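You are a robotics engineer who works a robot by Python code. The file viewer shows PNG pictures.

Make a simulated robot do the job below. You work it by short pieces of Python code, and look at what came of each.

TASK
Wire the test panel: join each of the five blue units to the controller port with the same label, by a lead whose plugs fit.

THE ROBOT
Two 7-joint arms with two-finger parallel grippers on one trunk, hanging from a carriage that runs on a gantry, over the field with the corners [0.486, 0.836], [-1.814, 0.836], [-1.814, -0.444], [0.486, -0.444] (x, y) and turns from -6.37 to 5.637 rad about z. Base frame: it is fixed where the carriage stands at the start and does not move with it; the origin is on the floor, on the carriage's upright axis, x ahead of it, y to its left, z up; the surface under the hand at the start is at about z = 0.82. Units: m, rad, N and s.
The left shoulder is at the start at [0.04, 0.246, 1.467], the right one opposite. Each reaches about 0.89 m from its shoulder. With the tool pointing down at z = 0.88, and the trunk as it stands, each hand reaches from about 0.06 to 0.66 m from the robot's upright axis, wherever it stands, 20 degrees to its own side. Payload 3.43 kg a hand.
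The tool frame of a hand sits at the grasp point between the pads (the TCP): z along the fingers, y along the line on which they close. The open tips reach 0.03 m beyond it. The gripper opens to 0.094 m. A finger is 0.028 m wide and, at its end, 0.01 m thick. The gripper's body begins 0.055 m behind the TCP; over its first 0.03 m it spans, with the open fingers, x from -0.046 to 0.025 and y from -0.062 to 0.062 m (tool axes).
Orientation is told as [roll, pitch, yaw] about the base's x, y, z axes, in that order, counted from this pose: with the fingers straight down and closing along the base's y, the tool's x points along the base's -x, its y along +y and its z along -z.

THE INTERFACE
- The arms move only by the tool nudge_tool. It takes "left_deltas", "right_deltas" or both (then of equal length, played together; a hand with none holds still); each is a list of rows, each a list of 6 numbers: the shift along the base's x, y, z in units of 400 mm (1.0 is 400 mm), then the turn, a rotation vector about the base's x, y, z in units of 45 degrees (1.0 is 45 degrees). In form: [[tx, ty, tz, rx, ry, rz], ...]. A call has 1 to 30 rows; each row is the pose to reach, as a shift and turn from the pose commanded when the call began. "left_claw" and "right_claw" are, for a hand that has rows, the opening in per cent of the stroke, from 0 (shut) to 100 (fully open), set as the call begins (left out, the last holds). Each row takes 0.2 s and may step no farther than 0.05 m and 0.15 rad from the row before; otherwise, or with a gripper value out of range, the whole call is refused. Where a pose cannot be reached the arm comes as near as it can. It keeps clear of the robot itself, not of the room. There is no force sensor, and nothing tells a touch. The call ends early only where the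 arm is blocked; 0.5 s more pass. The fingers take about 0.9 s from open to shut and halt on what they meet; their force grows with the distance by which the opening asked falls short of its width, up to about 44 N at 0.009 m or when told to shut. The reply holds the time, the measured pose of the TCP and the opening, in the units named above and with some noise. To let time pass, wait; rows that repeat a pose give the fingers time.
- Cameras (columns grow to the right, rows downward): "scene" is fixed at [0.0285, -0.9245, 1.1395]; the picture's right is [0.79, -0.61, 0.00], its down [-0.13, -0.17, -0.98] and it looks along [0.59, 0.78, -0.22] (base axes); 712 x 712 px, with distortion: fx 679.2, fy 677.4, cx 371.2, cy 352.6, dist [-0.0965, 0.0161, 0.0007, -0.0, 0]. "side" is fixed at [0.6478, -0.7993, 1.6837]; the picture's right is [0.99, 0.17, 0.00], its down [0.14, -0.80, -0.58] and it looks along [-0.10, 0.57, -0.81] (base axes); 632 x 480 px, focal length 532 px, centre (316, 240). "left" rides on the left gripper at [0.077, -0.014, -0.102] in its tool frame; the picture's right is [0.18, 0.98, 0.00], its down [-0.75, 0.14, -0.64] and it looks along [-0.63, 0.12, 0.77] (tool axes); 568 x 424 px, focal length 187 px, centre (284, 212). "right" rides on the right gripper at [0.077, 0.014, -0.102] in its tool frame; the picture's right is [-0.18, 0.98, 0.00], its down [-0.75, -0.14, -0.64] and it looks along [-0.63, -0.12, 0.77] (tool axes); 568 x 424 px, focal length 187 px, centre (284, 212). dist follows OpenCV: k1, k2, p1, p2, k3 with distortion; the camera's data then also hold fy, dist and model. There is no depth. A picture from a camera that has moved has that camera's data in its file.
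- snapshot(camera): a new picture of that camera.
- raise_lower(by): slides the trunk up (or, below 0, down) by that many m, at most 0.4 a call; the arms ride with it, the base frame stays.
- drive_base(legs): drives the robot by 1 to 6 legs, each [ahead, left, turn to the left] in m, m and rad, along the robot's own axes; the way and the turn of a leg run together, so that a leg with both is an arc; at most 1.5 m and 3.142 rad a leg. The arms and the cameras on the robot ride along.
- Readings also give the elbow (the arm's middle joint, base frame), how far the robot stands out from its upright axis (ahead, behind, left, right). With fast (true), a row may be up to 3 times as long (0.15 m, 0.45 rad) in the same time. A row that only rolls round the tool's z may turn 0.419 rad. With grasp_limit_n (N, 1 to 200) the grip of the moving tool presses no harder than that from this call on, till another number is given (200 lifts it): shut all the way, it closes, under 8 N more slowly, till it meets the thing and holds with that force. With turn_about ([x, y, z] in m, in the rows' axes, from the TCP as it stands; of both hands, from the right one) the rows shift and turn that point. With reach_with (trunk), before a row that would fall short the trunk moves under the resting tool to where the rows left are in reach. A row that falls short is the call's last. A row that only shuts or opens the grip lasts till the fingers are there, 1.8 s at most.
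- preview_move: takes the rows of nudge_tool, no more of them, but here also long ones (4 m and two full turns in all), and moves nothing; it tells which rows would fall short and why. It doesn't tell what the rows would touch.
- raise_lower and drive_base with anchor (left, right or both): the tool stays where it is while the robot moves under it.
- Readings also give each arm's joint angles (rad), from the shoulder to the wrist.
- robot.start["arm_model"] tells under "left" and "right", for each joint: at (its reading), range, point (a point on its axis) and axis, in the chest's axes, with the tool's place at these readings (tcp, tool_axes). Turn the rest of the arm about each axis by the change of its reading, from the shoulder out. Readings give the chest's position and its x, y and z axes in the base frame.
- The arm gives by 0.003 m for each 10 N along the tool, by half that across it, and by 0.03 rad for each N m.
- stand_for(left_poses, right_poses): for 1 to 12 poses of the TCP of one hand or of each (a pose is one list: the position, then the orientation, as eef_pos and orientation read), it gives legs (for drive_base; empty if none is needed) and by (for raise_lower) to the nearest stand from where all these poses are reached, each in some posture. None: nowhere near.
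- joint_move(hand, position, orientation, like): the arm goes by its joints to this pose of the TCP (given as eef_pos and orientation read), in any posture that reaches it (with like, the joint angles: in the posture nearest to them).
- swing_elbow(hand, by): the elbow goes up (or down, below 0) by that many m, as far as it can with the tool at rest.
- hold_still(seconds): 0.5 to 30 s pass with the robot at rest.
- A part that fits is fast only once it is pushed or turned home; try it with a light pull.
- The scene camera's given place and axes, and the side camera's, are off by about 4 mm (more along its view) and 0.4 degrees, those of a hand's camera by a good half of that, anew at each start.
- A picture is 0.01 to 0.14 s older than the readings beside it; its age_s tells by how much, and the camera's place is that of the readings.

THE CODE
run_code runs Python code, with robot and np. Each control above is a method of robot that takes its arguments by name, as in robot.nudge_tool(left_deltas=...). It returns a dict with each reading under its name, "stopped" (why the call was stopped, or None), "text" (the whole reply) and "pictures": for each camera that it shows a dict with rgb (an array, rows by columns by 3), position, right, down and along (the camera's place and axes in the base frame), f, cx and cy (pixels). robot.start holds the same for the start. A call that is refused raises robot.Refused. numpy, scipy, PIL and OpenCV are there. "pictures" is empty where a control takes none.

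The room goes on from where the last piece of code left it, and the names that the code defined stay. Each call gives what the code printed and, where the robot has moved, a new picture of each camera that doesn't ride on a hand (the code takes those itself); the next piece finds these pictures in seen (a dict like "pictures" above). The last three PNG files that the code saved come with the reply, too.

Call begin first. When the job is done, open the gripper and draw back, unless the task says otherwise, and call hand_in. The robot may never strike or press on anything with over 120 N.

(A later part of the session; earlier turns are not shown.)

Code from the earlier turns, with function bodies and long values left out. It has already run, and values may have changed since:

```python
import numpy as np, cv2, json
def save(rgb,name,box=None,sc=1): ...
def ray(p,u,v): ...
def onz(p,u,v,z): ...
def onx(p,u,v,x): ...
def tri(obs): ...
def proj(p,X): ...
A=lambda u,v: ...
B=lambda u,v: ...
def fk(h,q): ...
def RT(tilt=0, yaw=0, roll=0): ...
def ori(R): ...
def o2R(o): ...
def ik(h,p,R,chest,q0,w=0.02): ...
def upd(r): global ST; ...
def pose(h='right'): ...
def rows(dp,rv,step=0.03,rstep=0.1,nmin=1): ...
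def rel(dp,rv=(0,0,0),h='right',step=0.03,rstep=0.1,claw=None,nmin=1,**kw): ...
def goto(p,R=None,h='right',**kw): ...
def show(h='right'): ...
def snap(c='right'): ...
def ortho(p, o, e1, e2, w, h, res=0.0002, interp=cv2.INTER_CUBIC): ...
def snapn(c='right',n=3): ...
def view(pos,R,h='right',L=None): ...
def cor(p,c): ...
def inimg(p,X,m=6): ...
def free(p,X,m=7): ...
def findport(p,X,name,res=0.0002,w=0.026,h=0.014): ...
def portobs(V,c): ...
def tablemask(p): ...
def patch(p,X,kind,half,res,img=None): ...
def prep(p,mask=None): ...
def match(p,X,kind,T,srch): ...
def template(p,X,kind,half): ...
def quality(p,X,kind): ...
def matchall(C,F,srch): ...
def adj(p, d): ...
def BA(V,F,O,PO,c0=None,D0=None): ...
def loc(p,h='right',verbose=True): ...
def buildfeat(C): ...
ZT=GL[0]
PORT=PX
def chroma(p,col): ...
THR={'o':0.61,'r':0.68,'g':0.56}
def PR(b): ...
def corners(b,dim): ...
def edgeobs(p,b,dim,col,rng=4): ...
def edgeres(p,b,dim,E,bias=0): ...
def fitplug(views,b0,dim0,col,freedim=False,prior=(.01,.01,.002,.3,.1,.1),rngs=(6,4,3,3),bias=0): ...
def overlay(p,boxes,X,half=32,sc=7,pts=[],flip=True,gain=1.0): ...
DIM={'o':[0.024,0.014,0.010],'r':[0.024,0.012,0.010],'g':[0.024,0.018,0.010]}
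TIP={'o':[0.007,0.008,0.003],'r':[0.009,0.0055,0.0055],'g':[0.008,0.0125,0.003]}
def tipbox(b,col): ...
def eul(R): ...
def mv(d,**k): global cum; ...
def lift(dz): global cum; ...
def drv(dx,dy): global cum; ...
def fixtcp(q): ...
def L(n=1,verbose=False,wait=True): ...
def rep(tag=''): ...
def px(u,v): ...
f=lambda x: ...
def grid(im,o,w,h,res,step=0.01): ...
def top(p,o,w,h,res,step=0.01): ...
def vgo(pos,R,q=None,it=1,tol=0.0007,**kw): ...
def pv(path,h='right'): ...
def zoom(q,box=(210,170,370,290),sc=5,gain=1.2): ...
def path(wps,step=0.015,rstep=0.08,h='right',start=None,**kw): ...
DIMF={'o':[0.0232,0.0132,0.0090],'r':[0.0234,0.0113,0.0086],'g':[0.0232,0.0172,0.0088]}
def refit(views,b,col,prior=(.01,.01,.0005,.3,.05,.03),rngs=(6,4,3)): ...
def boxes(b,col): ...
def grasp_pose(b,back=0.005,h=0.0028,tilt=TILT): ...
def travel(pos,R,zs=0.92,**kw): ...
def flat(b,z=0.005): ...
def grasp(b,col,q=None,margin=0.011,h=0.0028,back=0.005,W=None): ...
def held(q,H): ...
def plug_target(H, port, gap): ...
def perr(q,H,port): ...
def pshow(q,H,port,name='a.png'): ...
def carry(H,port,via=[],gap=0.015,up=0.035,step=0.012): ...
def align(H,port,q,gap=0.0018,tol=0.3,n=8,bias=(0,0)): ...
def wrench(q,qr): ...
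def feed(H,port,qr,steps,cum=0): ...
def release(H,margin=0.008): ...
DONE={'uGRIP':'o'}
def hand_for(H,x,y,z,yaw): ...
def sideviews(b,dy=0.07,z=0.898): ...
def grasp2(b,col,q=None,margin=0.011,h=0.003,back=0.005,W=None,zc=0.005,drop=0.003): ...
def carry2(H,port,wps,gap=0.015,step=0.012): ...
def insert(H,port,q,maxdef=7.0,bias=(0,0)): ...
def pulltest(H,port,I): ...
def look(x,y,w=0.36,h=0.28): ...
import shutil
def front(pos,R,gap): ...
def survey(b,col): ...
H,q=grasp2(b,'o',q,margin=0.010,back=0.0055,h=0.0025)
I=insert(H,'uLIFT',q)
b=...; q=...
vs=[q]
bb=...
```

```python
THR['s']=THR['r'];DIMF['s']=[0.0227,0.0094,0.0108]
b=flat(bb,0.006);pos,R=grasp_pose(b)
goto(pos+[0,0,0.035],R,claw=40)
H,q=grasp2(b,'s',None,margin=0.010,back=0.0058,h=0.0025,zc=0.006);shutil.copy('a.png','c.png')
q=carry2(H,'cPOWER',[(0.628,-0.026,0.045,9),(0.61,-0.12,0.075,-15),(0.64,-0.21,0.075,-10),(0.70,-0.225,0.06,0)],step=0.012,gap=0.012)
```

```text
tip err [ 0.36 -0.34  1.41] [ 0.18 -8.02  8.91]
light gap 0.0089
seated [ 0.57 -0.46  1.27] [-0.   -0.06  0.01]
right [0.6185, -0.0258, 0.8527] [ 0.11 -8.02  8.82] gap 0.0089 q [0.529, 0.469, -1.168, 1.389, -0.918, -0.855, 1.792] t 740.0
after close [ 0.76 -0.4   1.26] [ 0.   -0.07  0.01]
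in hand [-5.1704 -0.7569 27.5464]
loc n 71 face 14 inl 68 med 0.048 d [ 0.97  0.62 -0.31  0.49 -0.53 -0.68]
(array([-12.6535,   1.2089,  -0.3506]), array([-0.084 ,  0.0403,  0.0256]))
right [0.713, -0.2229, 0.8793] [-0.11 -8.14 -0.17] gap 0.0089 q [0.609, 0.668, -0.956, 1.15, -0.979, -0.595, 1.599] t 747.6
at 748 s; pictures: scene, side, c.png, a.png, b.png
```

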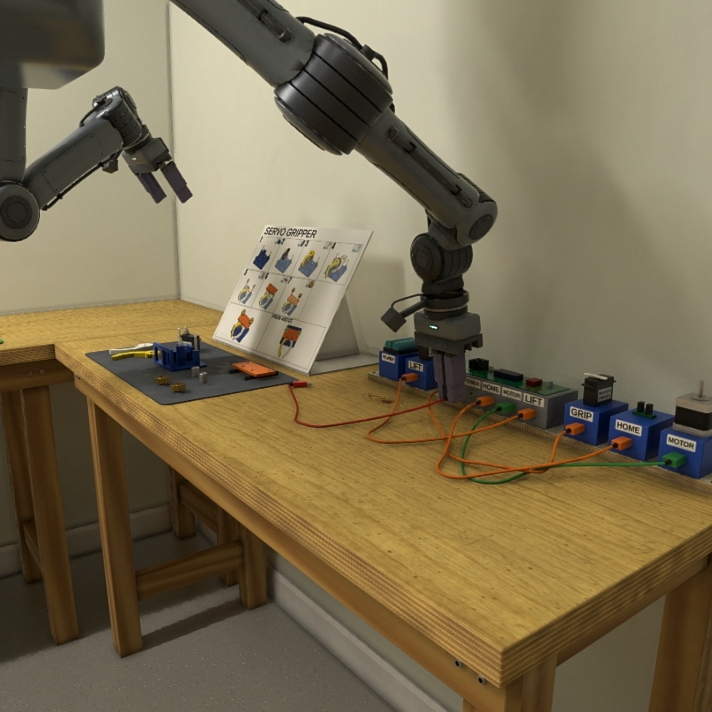

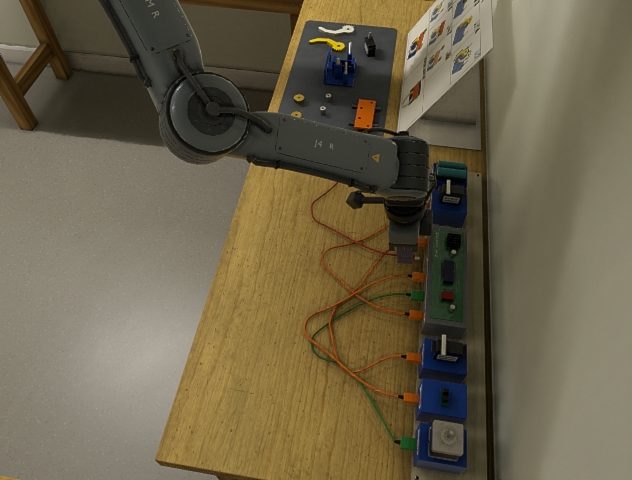

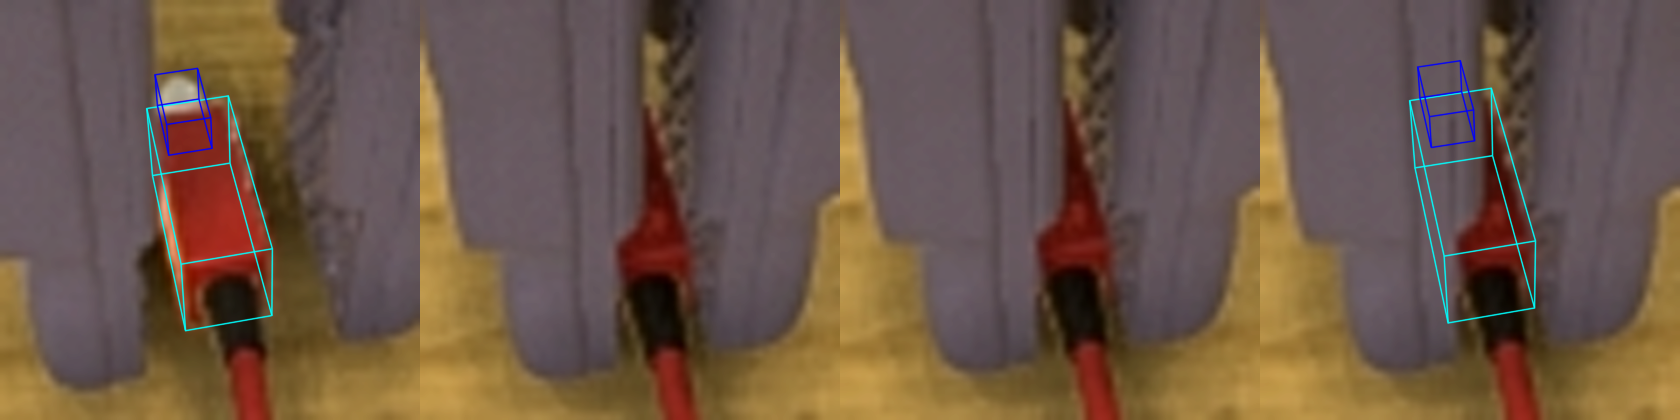

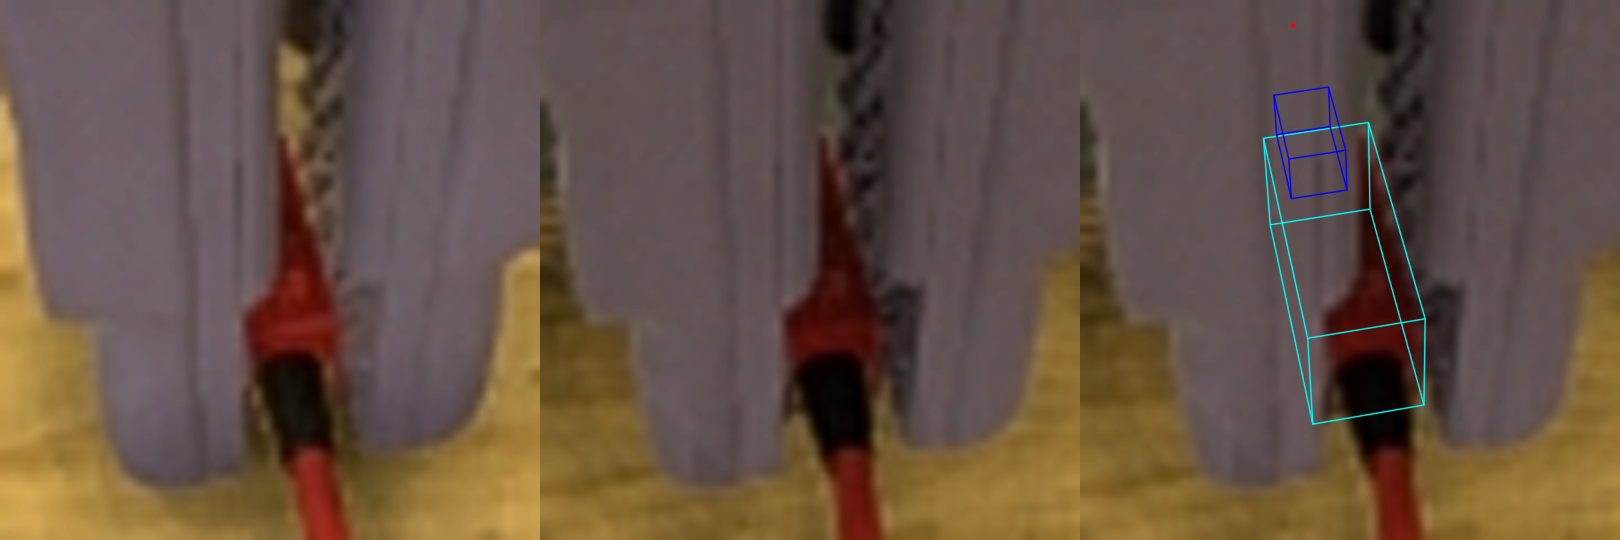

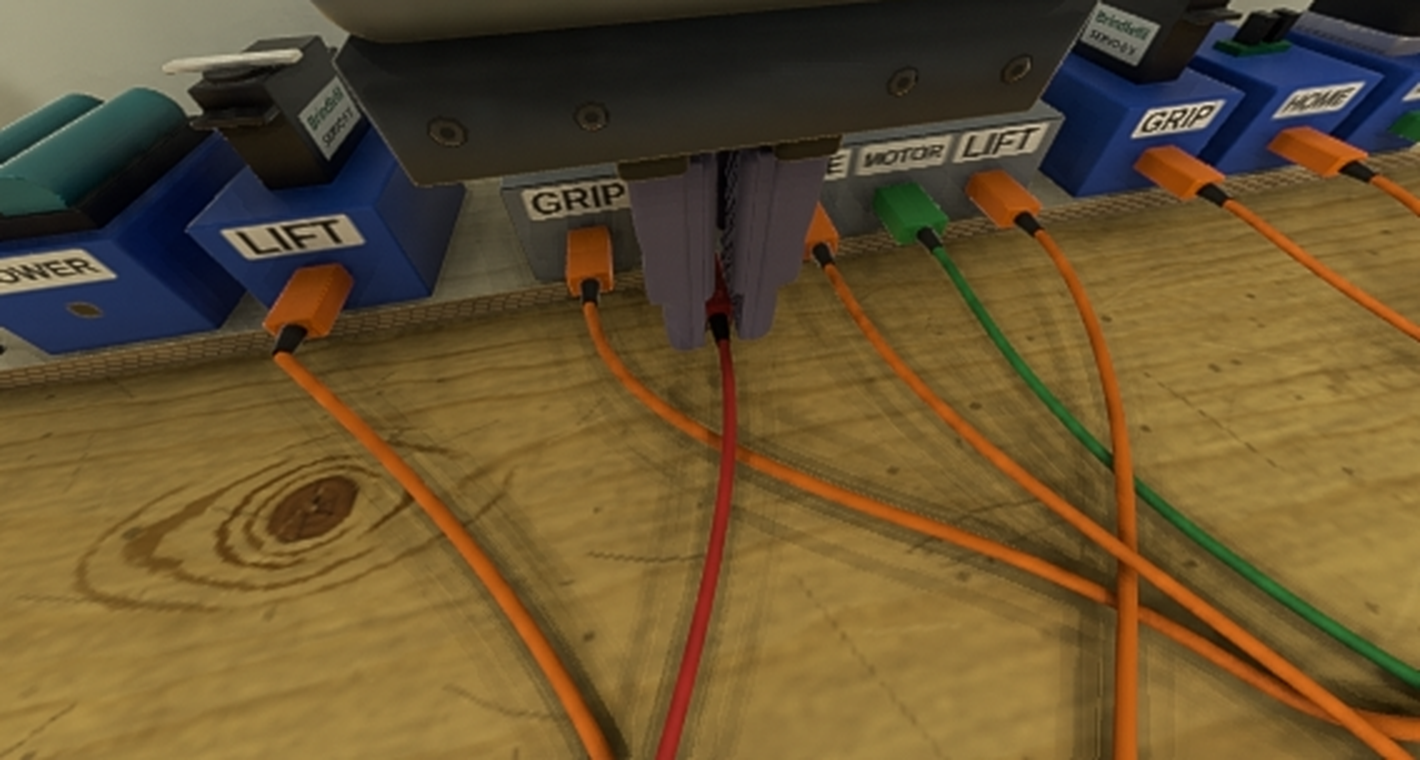

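```python
I=insert(H,'cPOWER',q)
```

```text
align [-10.85   1.21  -0.35] [-0.08  0.04  0.03]
align [0.36 0.83 0.43] [-0.09  0.05  0.03]
align [0.26 0.75 0.38] [-0.09  0.04  0.03]
align [ 0.34 -0.58 -0.76] [-0.08  0.05  0.03]
align [ 0.33 -0.55 -0.76] [-0.09  0.04  0.03]
align [-0.51 -0.03  0.14] [-0.1   0.06  0.02]
cmd [1.5 0.  0. ] tip [-0.88  0.3   1.11] rot [ 0.01 -0.02  0.01]
cmd [3. 0. 0.] tip [0.86 0.1  0.17] rot [-0.04  0.07 -0.02]
cmd [4.5 0.  0. ] tip [1.87 0.1  0.15] rot [-0.01  0.08  0.  ]
cmd [6. 0. 0.] tip [2.42 0.08 0.14] rot [0.   0.12 0.02]
cmd [7.5 0.  0. ] tip [3.43 0.08 0.15] rot [-0.02  0.17  0.04]
cmd [9. 0. 0.] tip [4.14 0.1  0.13] rot [-0.04  0.26  0.06]
cmd [10.5  0.   0. ] tip [4.86 0.08 0.13] rot [-0.06  0.35  0.07]
cmd [12.  0.  0.] tip [5.7  0.07 0.1 ] rot [-0.01  0.47  0.13]
cmd [13.5  0.   0. ] tip [8.34 0.06 0.09] rot [-0.01  0.37  0.07]
cmd [15.  0.  0.] tip [9.57 0.06 0.09] rot [0.01 0.37 0.1 ]
cmd [16.5  0.   0. ] tip [9.59 0.06 0.06] rot [-0.02  0.5   0.14]
HOME depth 9.59 deficit 4.6
at 764 s; pictures: scene, side, a.png
```

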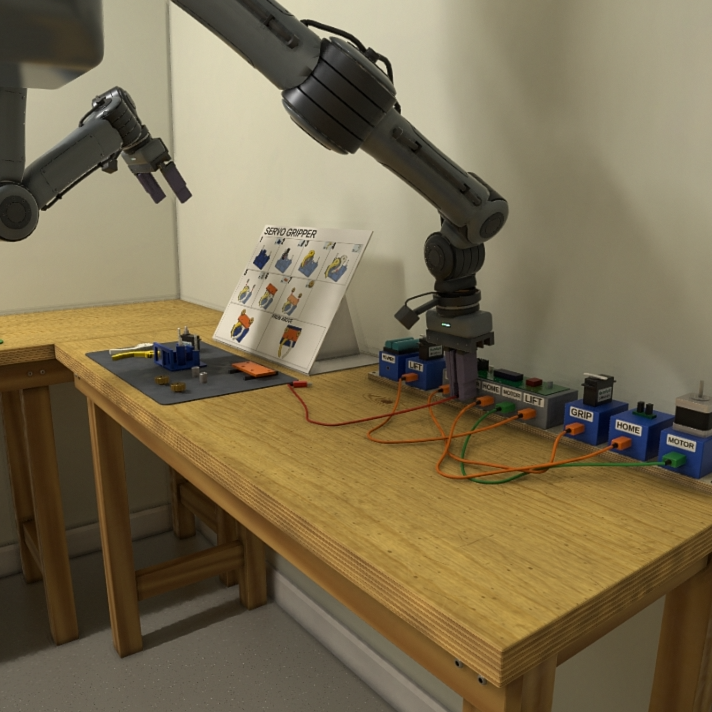

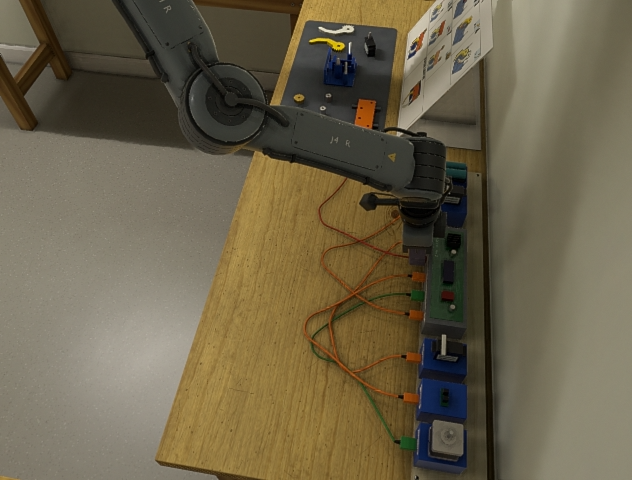

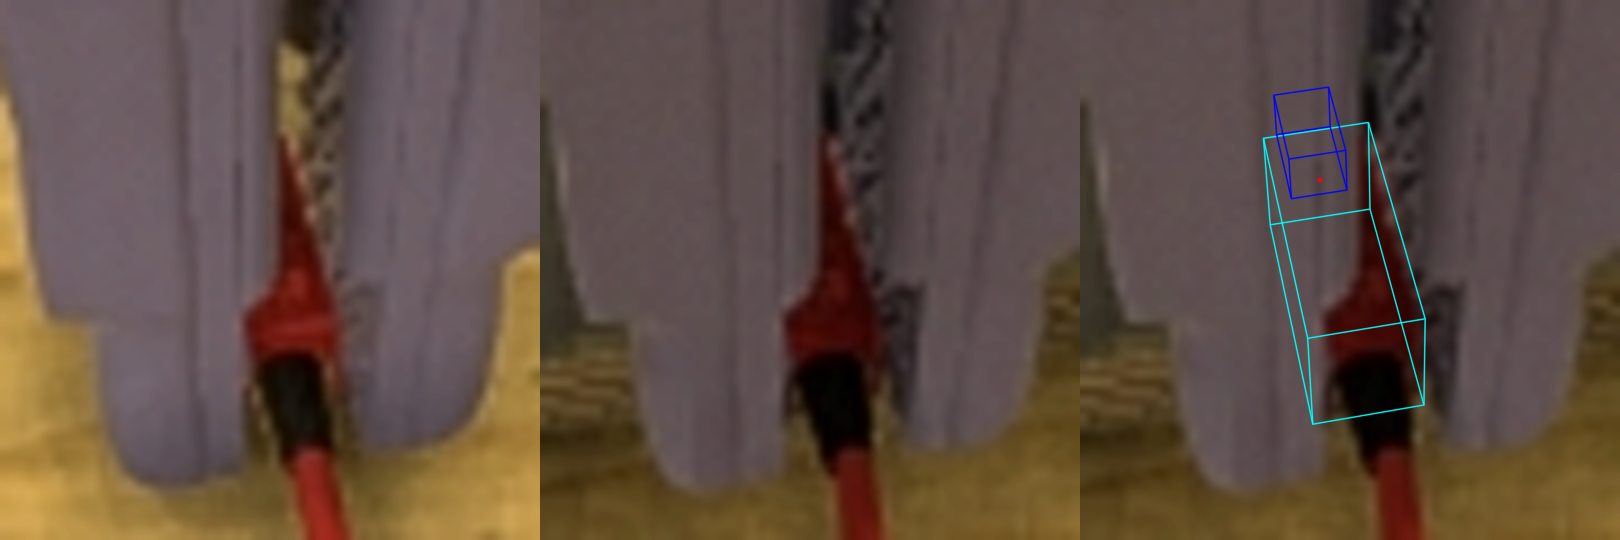

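```python
if pulltest(H,'cPOWER',I):
    release(H);DONE['cPOWER']='s'
    goto([0.64,-0.20,0.95]);upd(robot.drive_base(legs=[[0,0.10,0]]));show()
    vs=[]
    for pos,R,cl in (([0.67,-0.02,0.89],RT(8),100),([0.66,0.025,0.885],RT(8),100),([0.645,0.04,0.89],RT(8,-30),60),([0.645,0.02,0.89],RT(8,-60),60)):
        goto(pos,R,claw=cl);vs.append(L(2,True));show()
    b0=np.array([0.626,0.06,ZT+0.0055,np.radians(-32),0,0])
    b1=refit(vs,b0,'r',(.02,.02,.001,.5,.02,.02),(9,7,5,4))
    bb,dim,e,ne,bias=fitplug(vs,flat(b1,0.0055),[0.023,0.010,0.010],'r',True,prior=(.01,.01,.003,.3,.02,.02),rngs=(5,4,3,3))
    print((bb[:2]*1e3).round(1),((bb[2]-ZT)*1e3).round(2),np.degrees(bb[3:]).round(1),dim*1e3,e,ne,bias)
    save(np.vstack([np.hstack([overlay(w,boxes(flat(bb,z),k),bb[:3],36,6) for w in vs]) for k,z in(('r',0.005),('s',0.006))]),'a.png')
    save(top(vs[1],[0.63,0.05,ZT+0.003],0.18,0.14,0.0002,0.01),'c.png')
```

```text
cmd [10.6  0.   0. ] tip [9.59 0.04 0.13] rot [-0.03 -0.16 -0.05]
pull test True
right [0.6384, -0.1034, 0.9512] [ 0.06 -8.19 -0.29] gap 0.0179 q [0.496, 0.857, -0.885, 1.655, -1.203, -0.696, 1.965] t 773.2
loc n 83 face 8 inl 81 med 0.047 d [ 0.55 -1.1   0.2   0.36  0.13 -0.68]
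right [0.6699, -0.0204, 0.8881] [ 0.06 -7.91 -0.29] gap 0.0934 q [0.546, 0.585, -0.979, 1.372, -1.056, -0.791, 1.845] t 775.4
loc n 89 face 9 inl 81 med 0.057 d [-0.85  0.55  0.92  0.45 -1.42  0.13]
right [0.6598, 0.0258, 0.8861] [ 0.06 -7.91  0.29] gap 0.0934 q [0.539, 0.504, -0.997, 1.375, -1.066, -0.86, 1.89] t 776.7
loc n 58 face 0 inl 57 med 0.039 d [ 1.33  0.01 -2.89  0.42  0.48 -0.44]
right [0.6459, 0.0402, 0.8906] [ -0.11  -8.08 -29.79] gap 0.0568 q [0.44, 0.408, -0.84, 1.382, -1.159, -1.072, 2.393] t 778.8
loc n 51 face 0 inl 50 med 0.05 d [-0.35 -0.47 -1.03  0.38 -0.18  0.97]
right [0.6448, 0.02, 0.8895] [  0.11  -8.31 -60.1 ] gap 0.0568 q [0.272, 0.276, -0.483, 1.361, -1.148, -1.325, 2.615] t 780.9
plug [625.8  60.6] z 5.16 [-28.8  -1.    0.6] err 0.26 390
[625.7  60.5] 5.45 [-28.8  -0.7  -0.9] [23.3718 10.9909  7.4265] 0.16915522841703495 383 0.2365803276957404
at 781 s; pictures: scene, side, a.png, c.png
```

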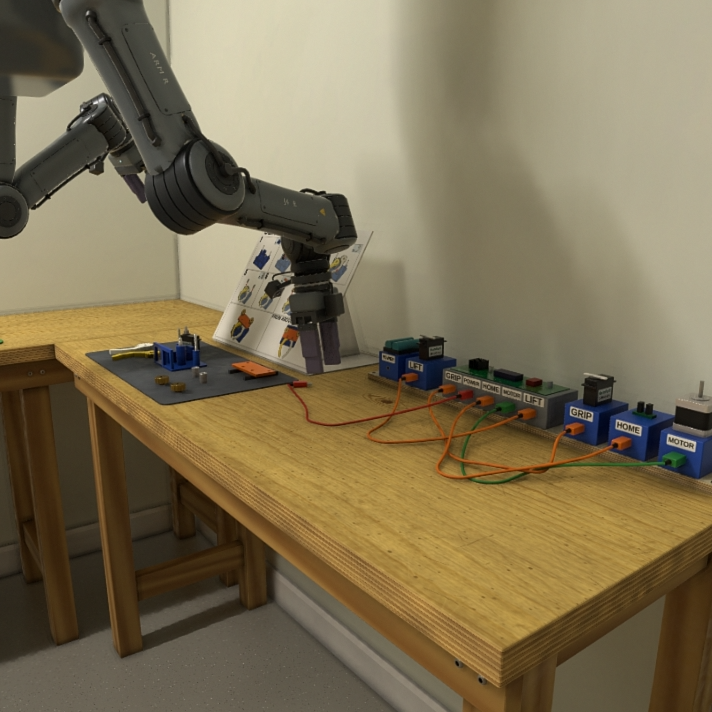

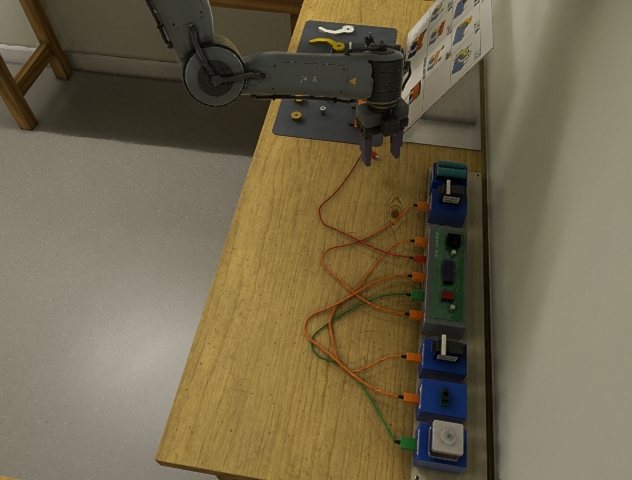

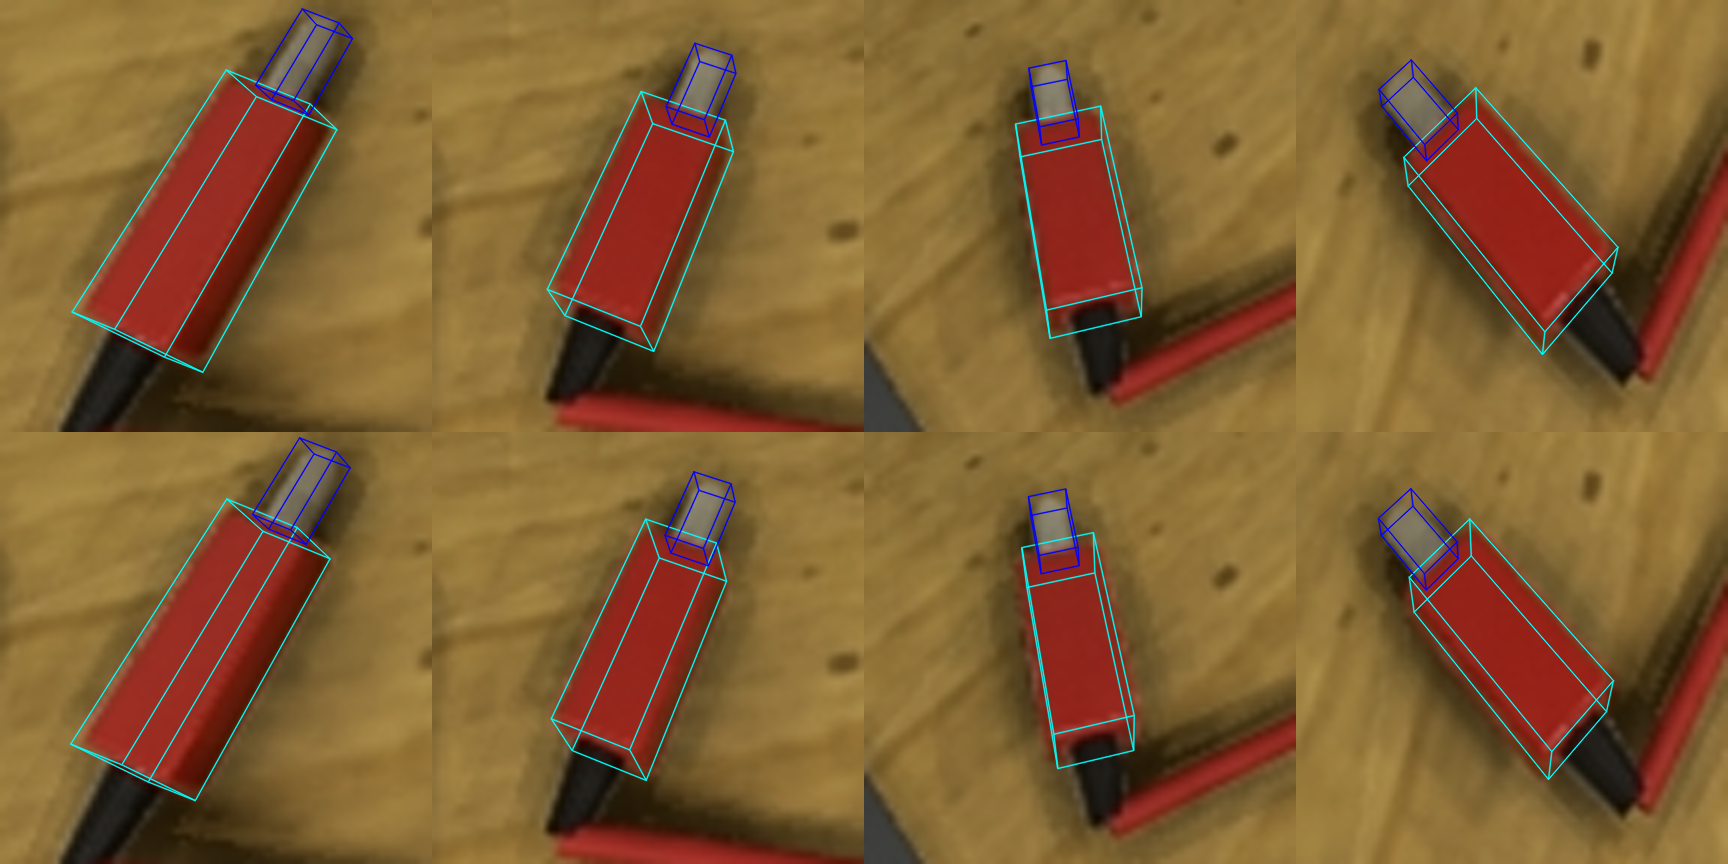

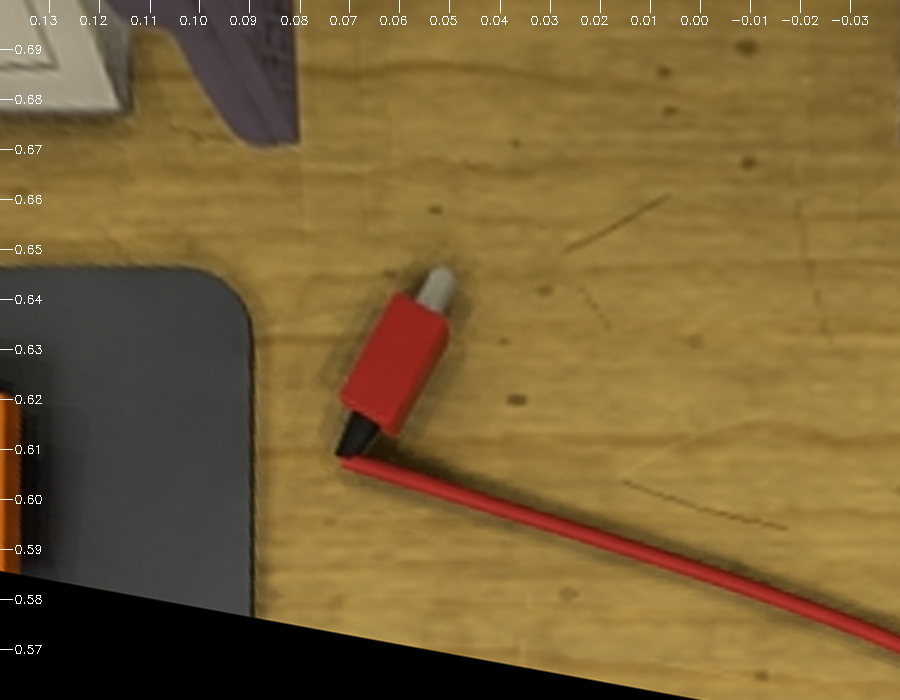

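```python
b=flat(b1);pos,R=grasp_pose(b,back=-0.008)
goto(pos+[0,0,0.035],R,claw=30)
H,q=grasp(b,'r',None,margin=0.007,h=0.004,back=-0.008)
ok=path([hand_for(H,0.626,0.058,0.012,-25),hand_for(H,0.65,0.02,0.012,30)],step=0.006)
pos,R=hand_for(H,0.652,0.015,0.0052,35)
q=vgo(pos,R,None,step=0.003);b=held(q,H);print(b)
rel([0,0,0],claw=25,nmin=6);rel([0,0,0.04])
b,bf,q=survey(b,'r');show()
```

```text
tip err [-0.91 -0.22 -0.22] [  0.16  -8.29 -28.87]
right [0.629, 0.0601, 0.8531] [  0.23  -8.31 -28.93] gap 0.0107 q [0.356, 0.368, -0.845, 1.344, -0.918, -1.103, 2.171] t 789.6
after close [-0.91 -0.23 -0.07] [  0.17  -8.31 -28.86]
in hand [ 7.7347 -0.6463 26.8819]
[ 0.6525  0.0147  0.8257  0.6142 -0.001   0.0012]
plug [652.5  14.4] z 5.54 [35.2  1.7  1.8] err 0.25 228
plug [652.7  14.4] z 5.15 [35.   3.8 -0.4] err 0.23 301
plug [652.7  14.4] z 5.15 [34.7  0.  -0. ] err 0.17 303
right [0.6708, 0.0273, 0.8976] [ 0.06 -8.25 34.84] gap 0.0467 q [0.634, 0.545, -1.094, 1.372, -1.07, -0.693, 1.353] t 805.3
at 805 s; pictures: scene, side, a.png, b.png, c.png
```

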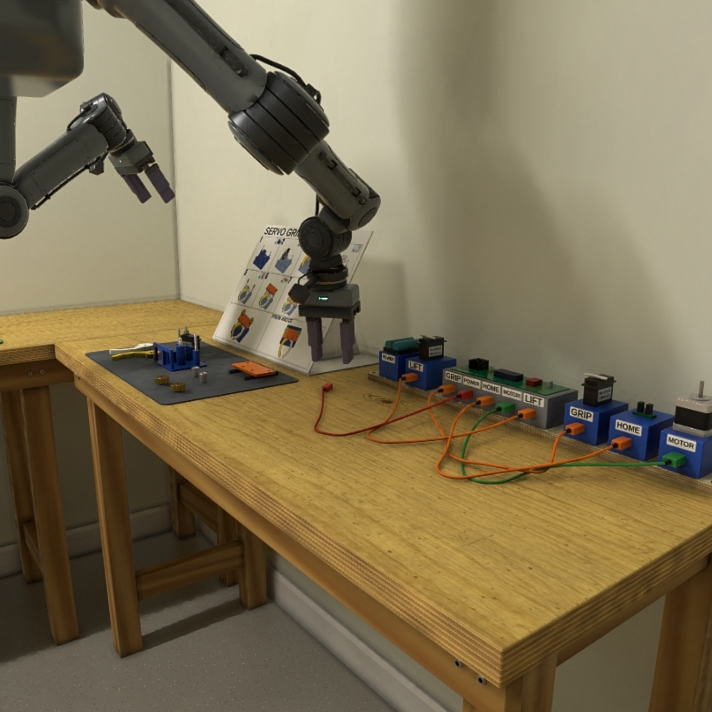

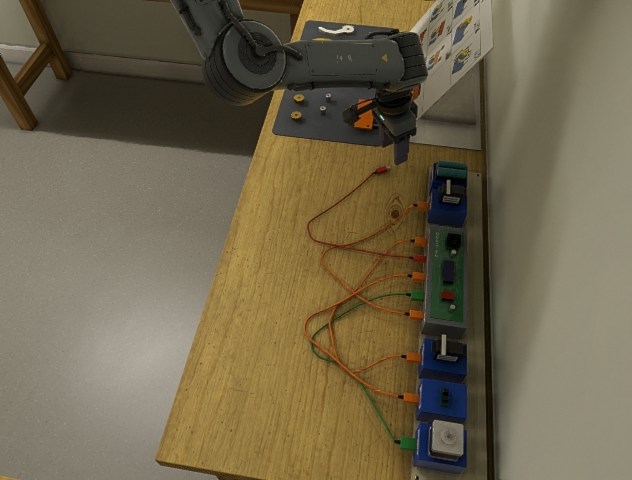

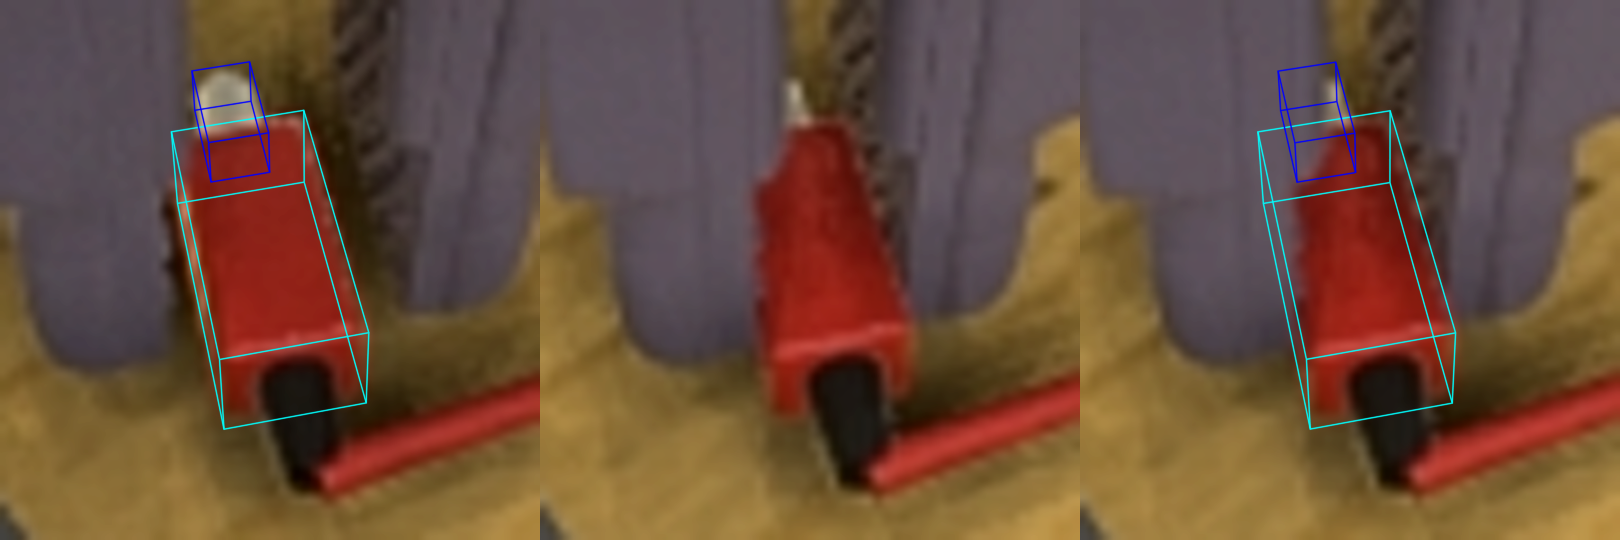

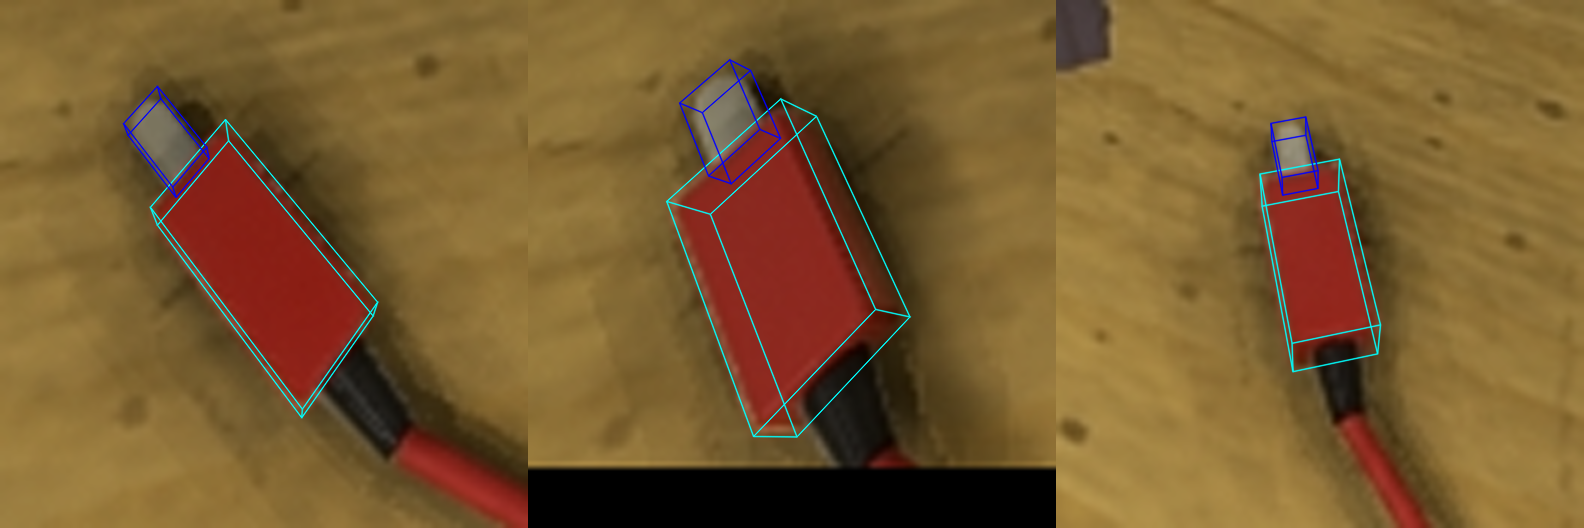

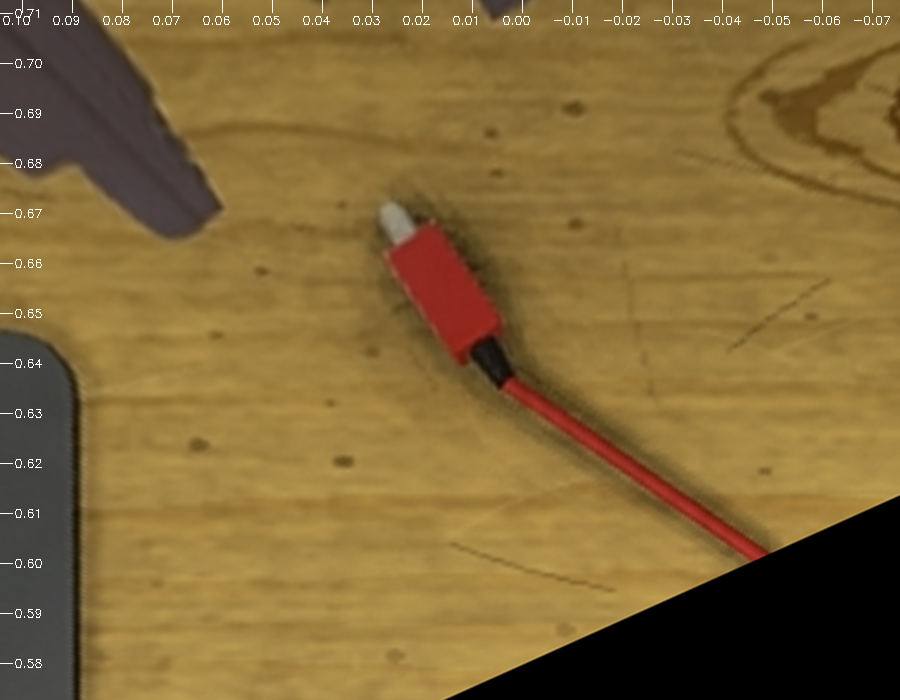

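```python
H,q=grasp2(b,'r',q,margin=0.010,back=0.0058,h=0.0025);shutil.copy('a.png','c.png')
q=carry2(H,'uPOWER',[(0.653,0.012,0.03,33),(0.69,-0.015,0.042,5)],step=0.01,gap=0.012)
I=insert(H,'uPOWER',q)
```

```text
tip err [-0.06  0.74  2.88] [-0.02 -8.18 34.92]
light gap 0.0118
seated [0.75 0.86 0.51] [ 0.15 -0.11  0.09]
right [0.6459, 0.0113, 0.8526] [ 0.06 -8.59 34.95] gap 0.011 q [0.572, 0.579, -1.162, 1.339, -0.899, -0.649, 1.25] t 817.3
after close [0.68 0.59 0.5 ] [ 0.24 -0.16  0.1 ]
in hand [-5.1114 -1.3825 27.8344]
loc n 75 face 7 inl 70 med 0.057 d [-0.75  0.39  0.32  0.72  0.5   0.25]
(array([-13.7586,  -0.4696,  -1.2789]), array([-0.0731,  0.4997,  0.0968]))
right [0.713, -0.0218, 0.879] [ 0.06 -8.02 -0.06] gap 0.011 q [0.604, 0.492, -0.949, 1.164, -1.005, -0.761, 1.695] t 821.3
align [-11.96  -0.47  -1.28] [-0.07  0.5   0.1 ]
align [ 0.63 -0.13 -0.02] [-0.08  0.5   0.1 ]
cmd [1.5 0.  0. ] tip [-0.33 -0.64 -0.03] rot [ 0.01 -0.01  0.01]
cmd [3. 0. 0.] tip [ 1.07 -0.04  0.05] rot [0.07 0.03 0.07]
cmd [4.5 0.  0. ] tip [ 2.45 -0.04  0.03] rot [0.09 0.06 0.09]
cmd [6. 0. 0.] tip [ 3.01 -0.04  0.03] rot [0.08 0.15 0.12]
cmd [7.5 0.  0. ] tip [ 3.88 -0.04  0.03] rot [0.14 0.21 0.19]
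cmd [9.  0.4 0. ] tip [ 4.51 -0.01  0.04] rot [0.05 0.27 0.15]
cmd [10.5  0.4  0. ] tip [ 5.21 -0.01 -0.01] rot [-0.05  0.38  0.11]
cmd [12.   0.4  0. ] tip [ 5.73 -0.    0.  ] rot [-0.01  0.42  0.17]
cmd [13.5  0.4  0. ] tip [ 9.09 -0.02 -0.06] rot [0.01 0.38 0.1 ]
cmd [15.   0.4  0. ] tip [ 9.86 -0.02 -0.06] rot [0.11 0.29 0.18]
cmd [16.5  0.7  0. ] tip [ 9.87 -0.02 -0.07] rot [-0.02  0.4   0.11]
HOME depth 9.87 deficit 5.46
at 836 s; pictures: scene, side, c.png, b.png, a.png
```

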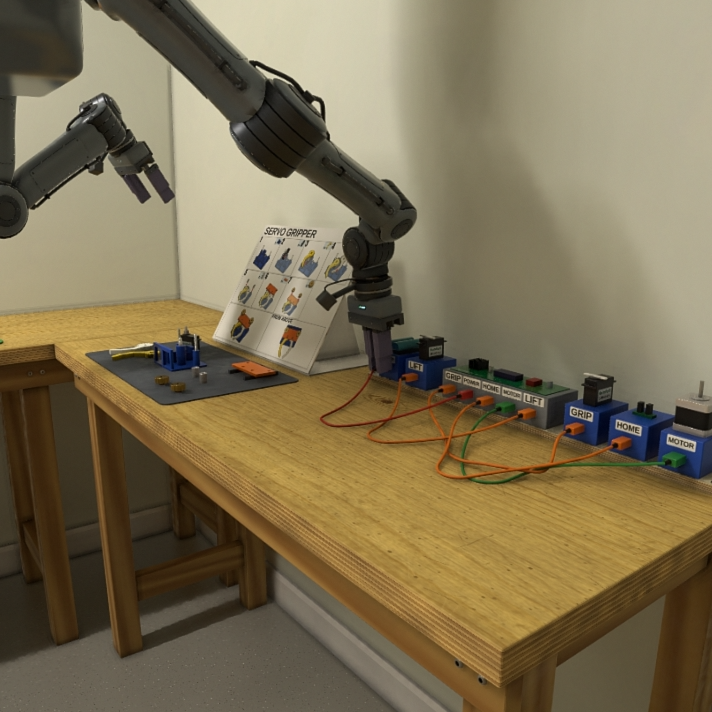

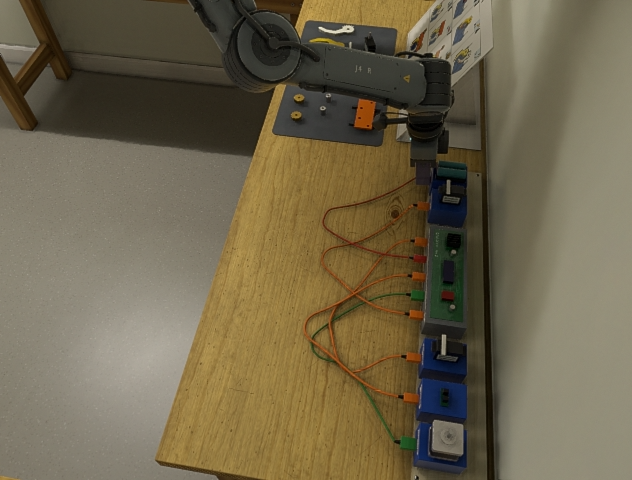

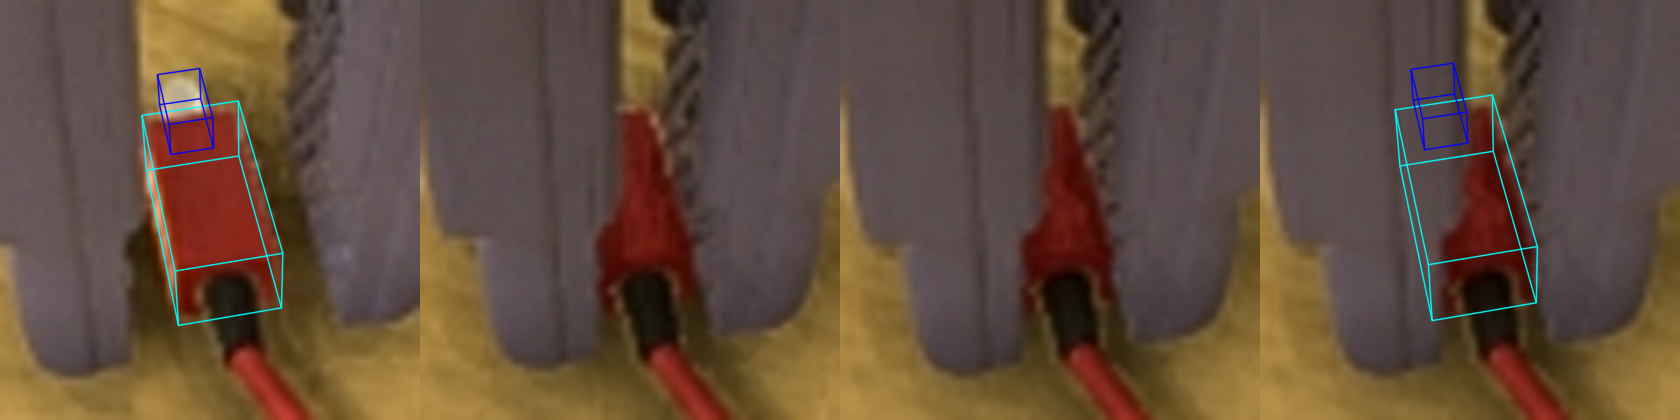

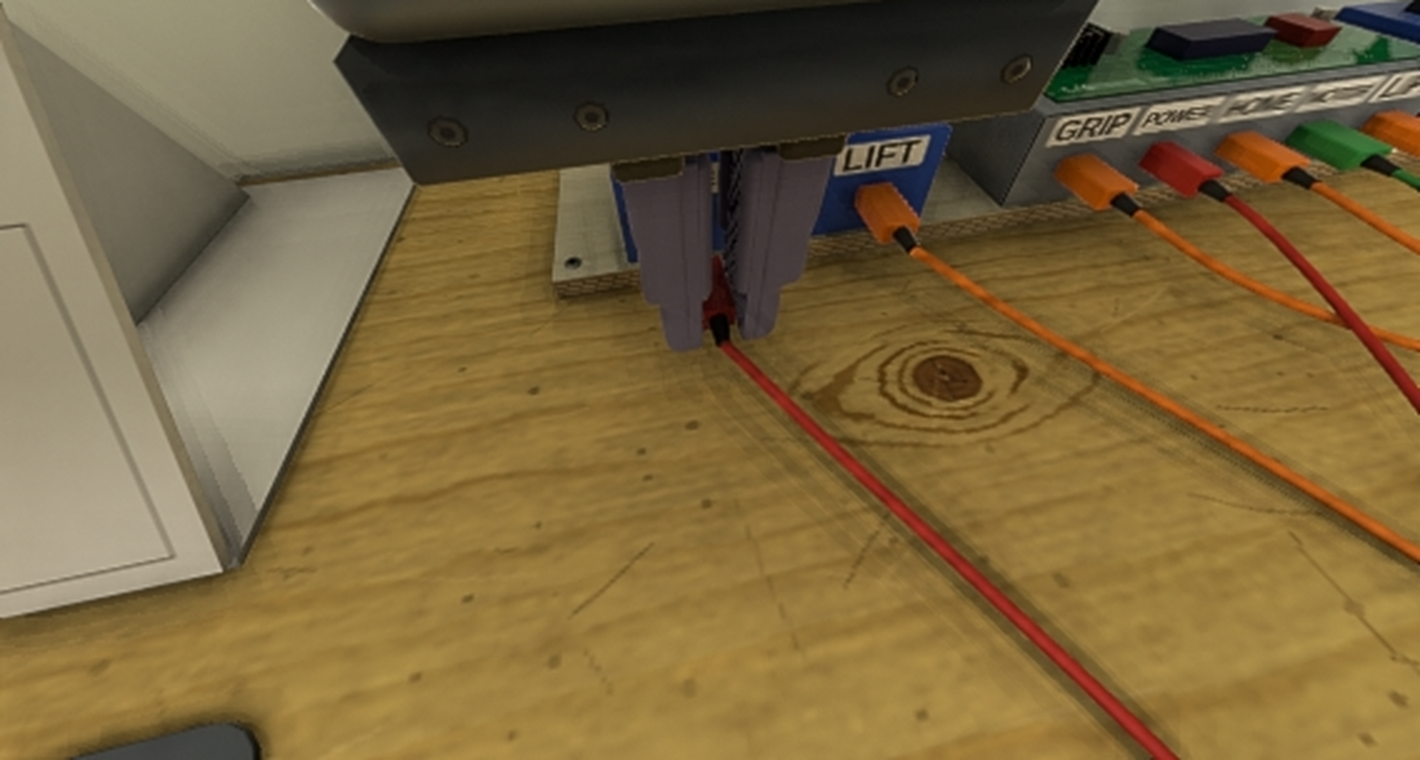

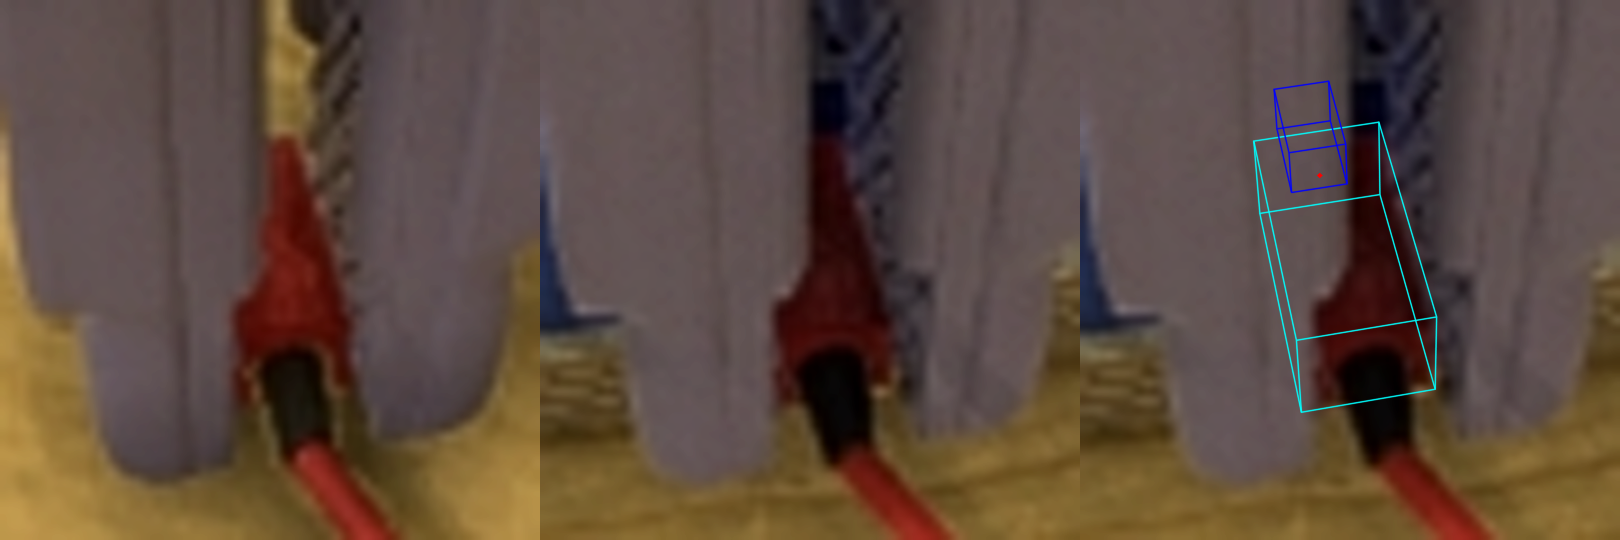

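```python
if pulltest(H,'uPOWER',I):
    release(H);DONE['uPOWER']='r'
goto([0.68,-0.08,0.93],RT(8),claw=100);upd(robot.drive_base(legs=[[0,-0.1,0]]))
Z=[]
for y in (-0.04,-0.13,-0.22,-0.29,-0.36):
    goto([0.72,y,0.905],RT(15));Z.append(L(2))
goto([0.70,-0.30,0.93]);upd(robot.drive_base(legs=[[0,-0.2,0]]))
for y in (-0.43,-0.50,-0.57):
    goto([0.72,y,0.905],RT(15));Z.append(L(2))
ims=[]
for n in PORT:
    k=DONE[n];X=PORT[n]-[0.012,0,0];b0=np.r_[X,0,0,0]
    vs=[p for p in Z if free(p,X,12) and abs(p['position'][1]-X[1])<0.13]
    bb,_,e,ne,_=fitplug(vs,b0,DIMF[k],k,False,(.01,.002,.0003,.05,.02,.02),(4,3),0.1)
    print(n,k,len(vs),'offset from flush mm',((bb[:3]-X)*1e3).round(2),np.degrees(bb[3:]).round(1))
    p=min(vs,key=lambda p:abs(p['position'][1]-X[1]-0.02));ims.append(overlay(p,[],X+[0.006,0,0.005],30,6,gain=1.3))
save(np.vstack([np.hstack(ims[:5]),np.hstack(ims[5:])]),'a.png')
```

```text
cmd [9.7 0.7 0. ] tip [ 9.86 -0.03  0.02] rot [ 0.04 -0.14 -0.04]
pull test True
uPOWER r 2 offset from flush mm [ 0.56 -0.09  0.6 ] [-0.9 -0.4  0.2]
uLIFT o 2 offset from flush mm [-0.43 -0.64  1.55] [-4.  -5.6 -2.5]
cGRIP o 2 offset from flush mm [ 0.3  -0.13  0.25] [-2.5 -6.  -6. ]
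cPOWER s 2 offset from flush mm [ 0.29 -0.14  0.14] [ 0.2 -0.2 -3.2]
cHOME o 1 offset from flush mm [-0.22 -0.32  0.87] [ -2.6  -1.6 -10.2]
cMOTOR g 2 offset from flush mm [ 0.47 -0.3  -0.18] [-0.2  0.1 -3. ]
cLIFT o 1 offset from flush mm [-9.06  0.24 10.36] [0.1 5.6 0.2]
uGRIP o 1 offset from flush mm [-6.06  0.36  7.37] [ 3.5 -0.3 12.3]
uHOME o 1 offset from flush mm [-4.99  0.65  6.37] [ 3.7 -0.6 12.3]
uMOTOR g 1 offset from flush mm [ 0.32  0.2  -0.03] [ 0.3 -0.   0. ]
at 862 s; pictures: scene, side, a.png
```

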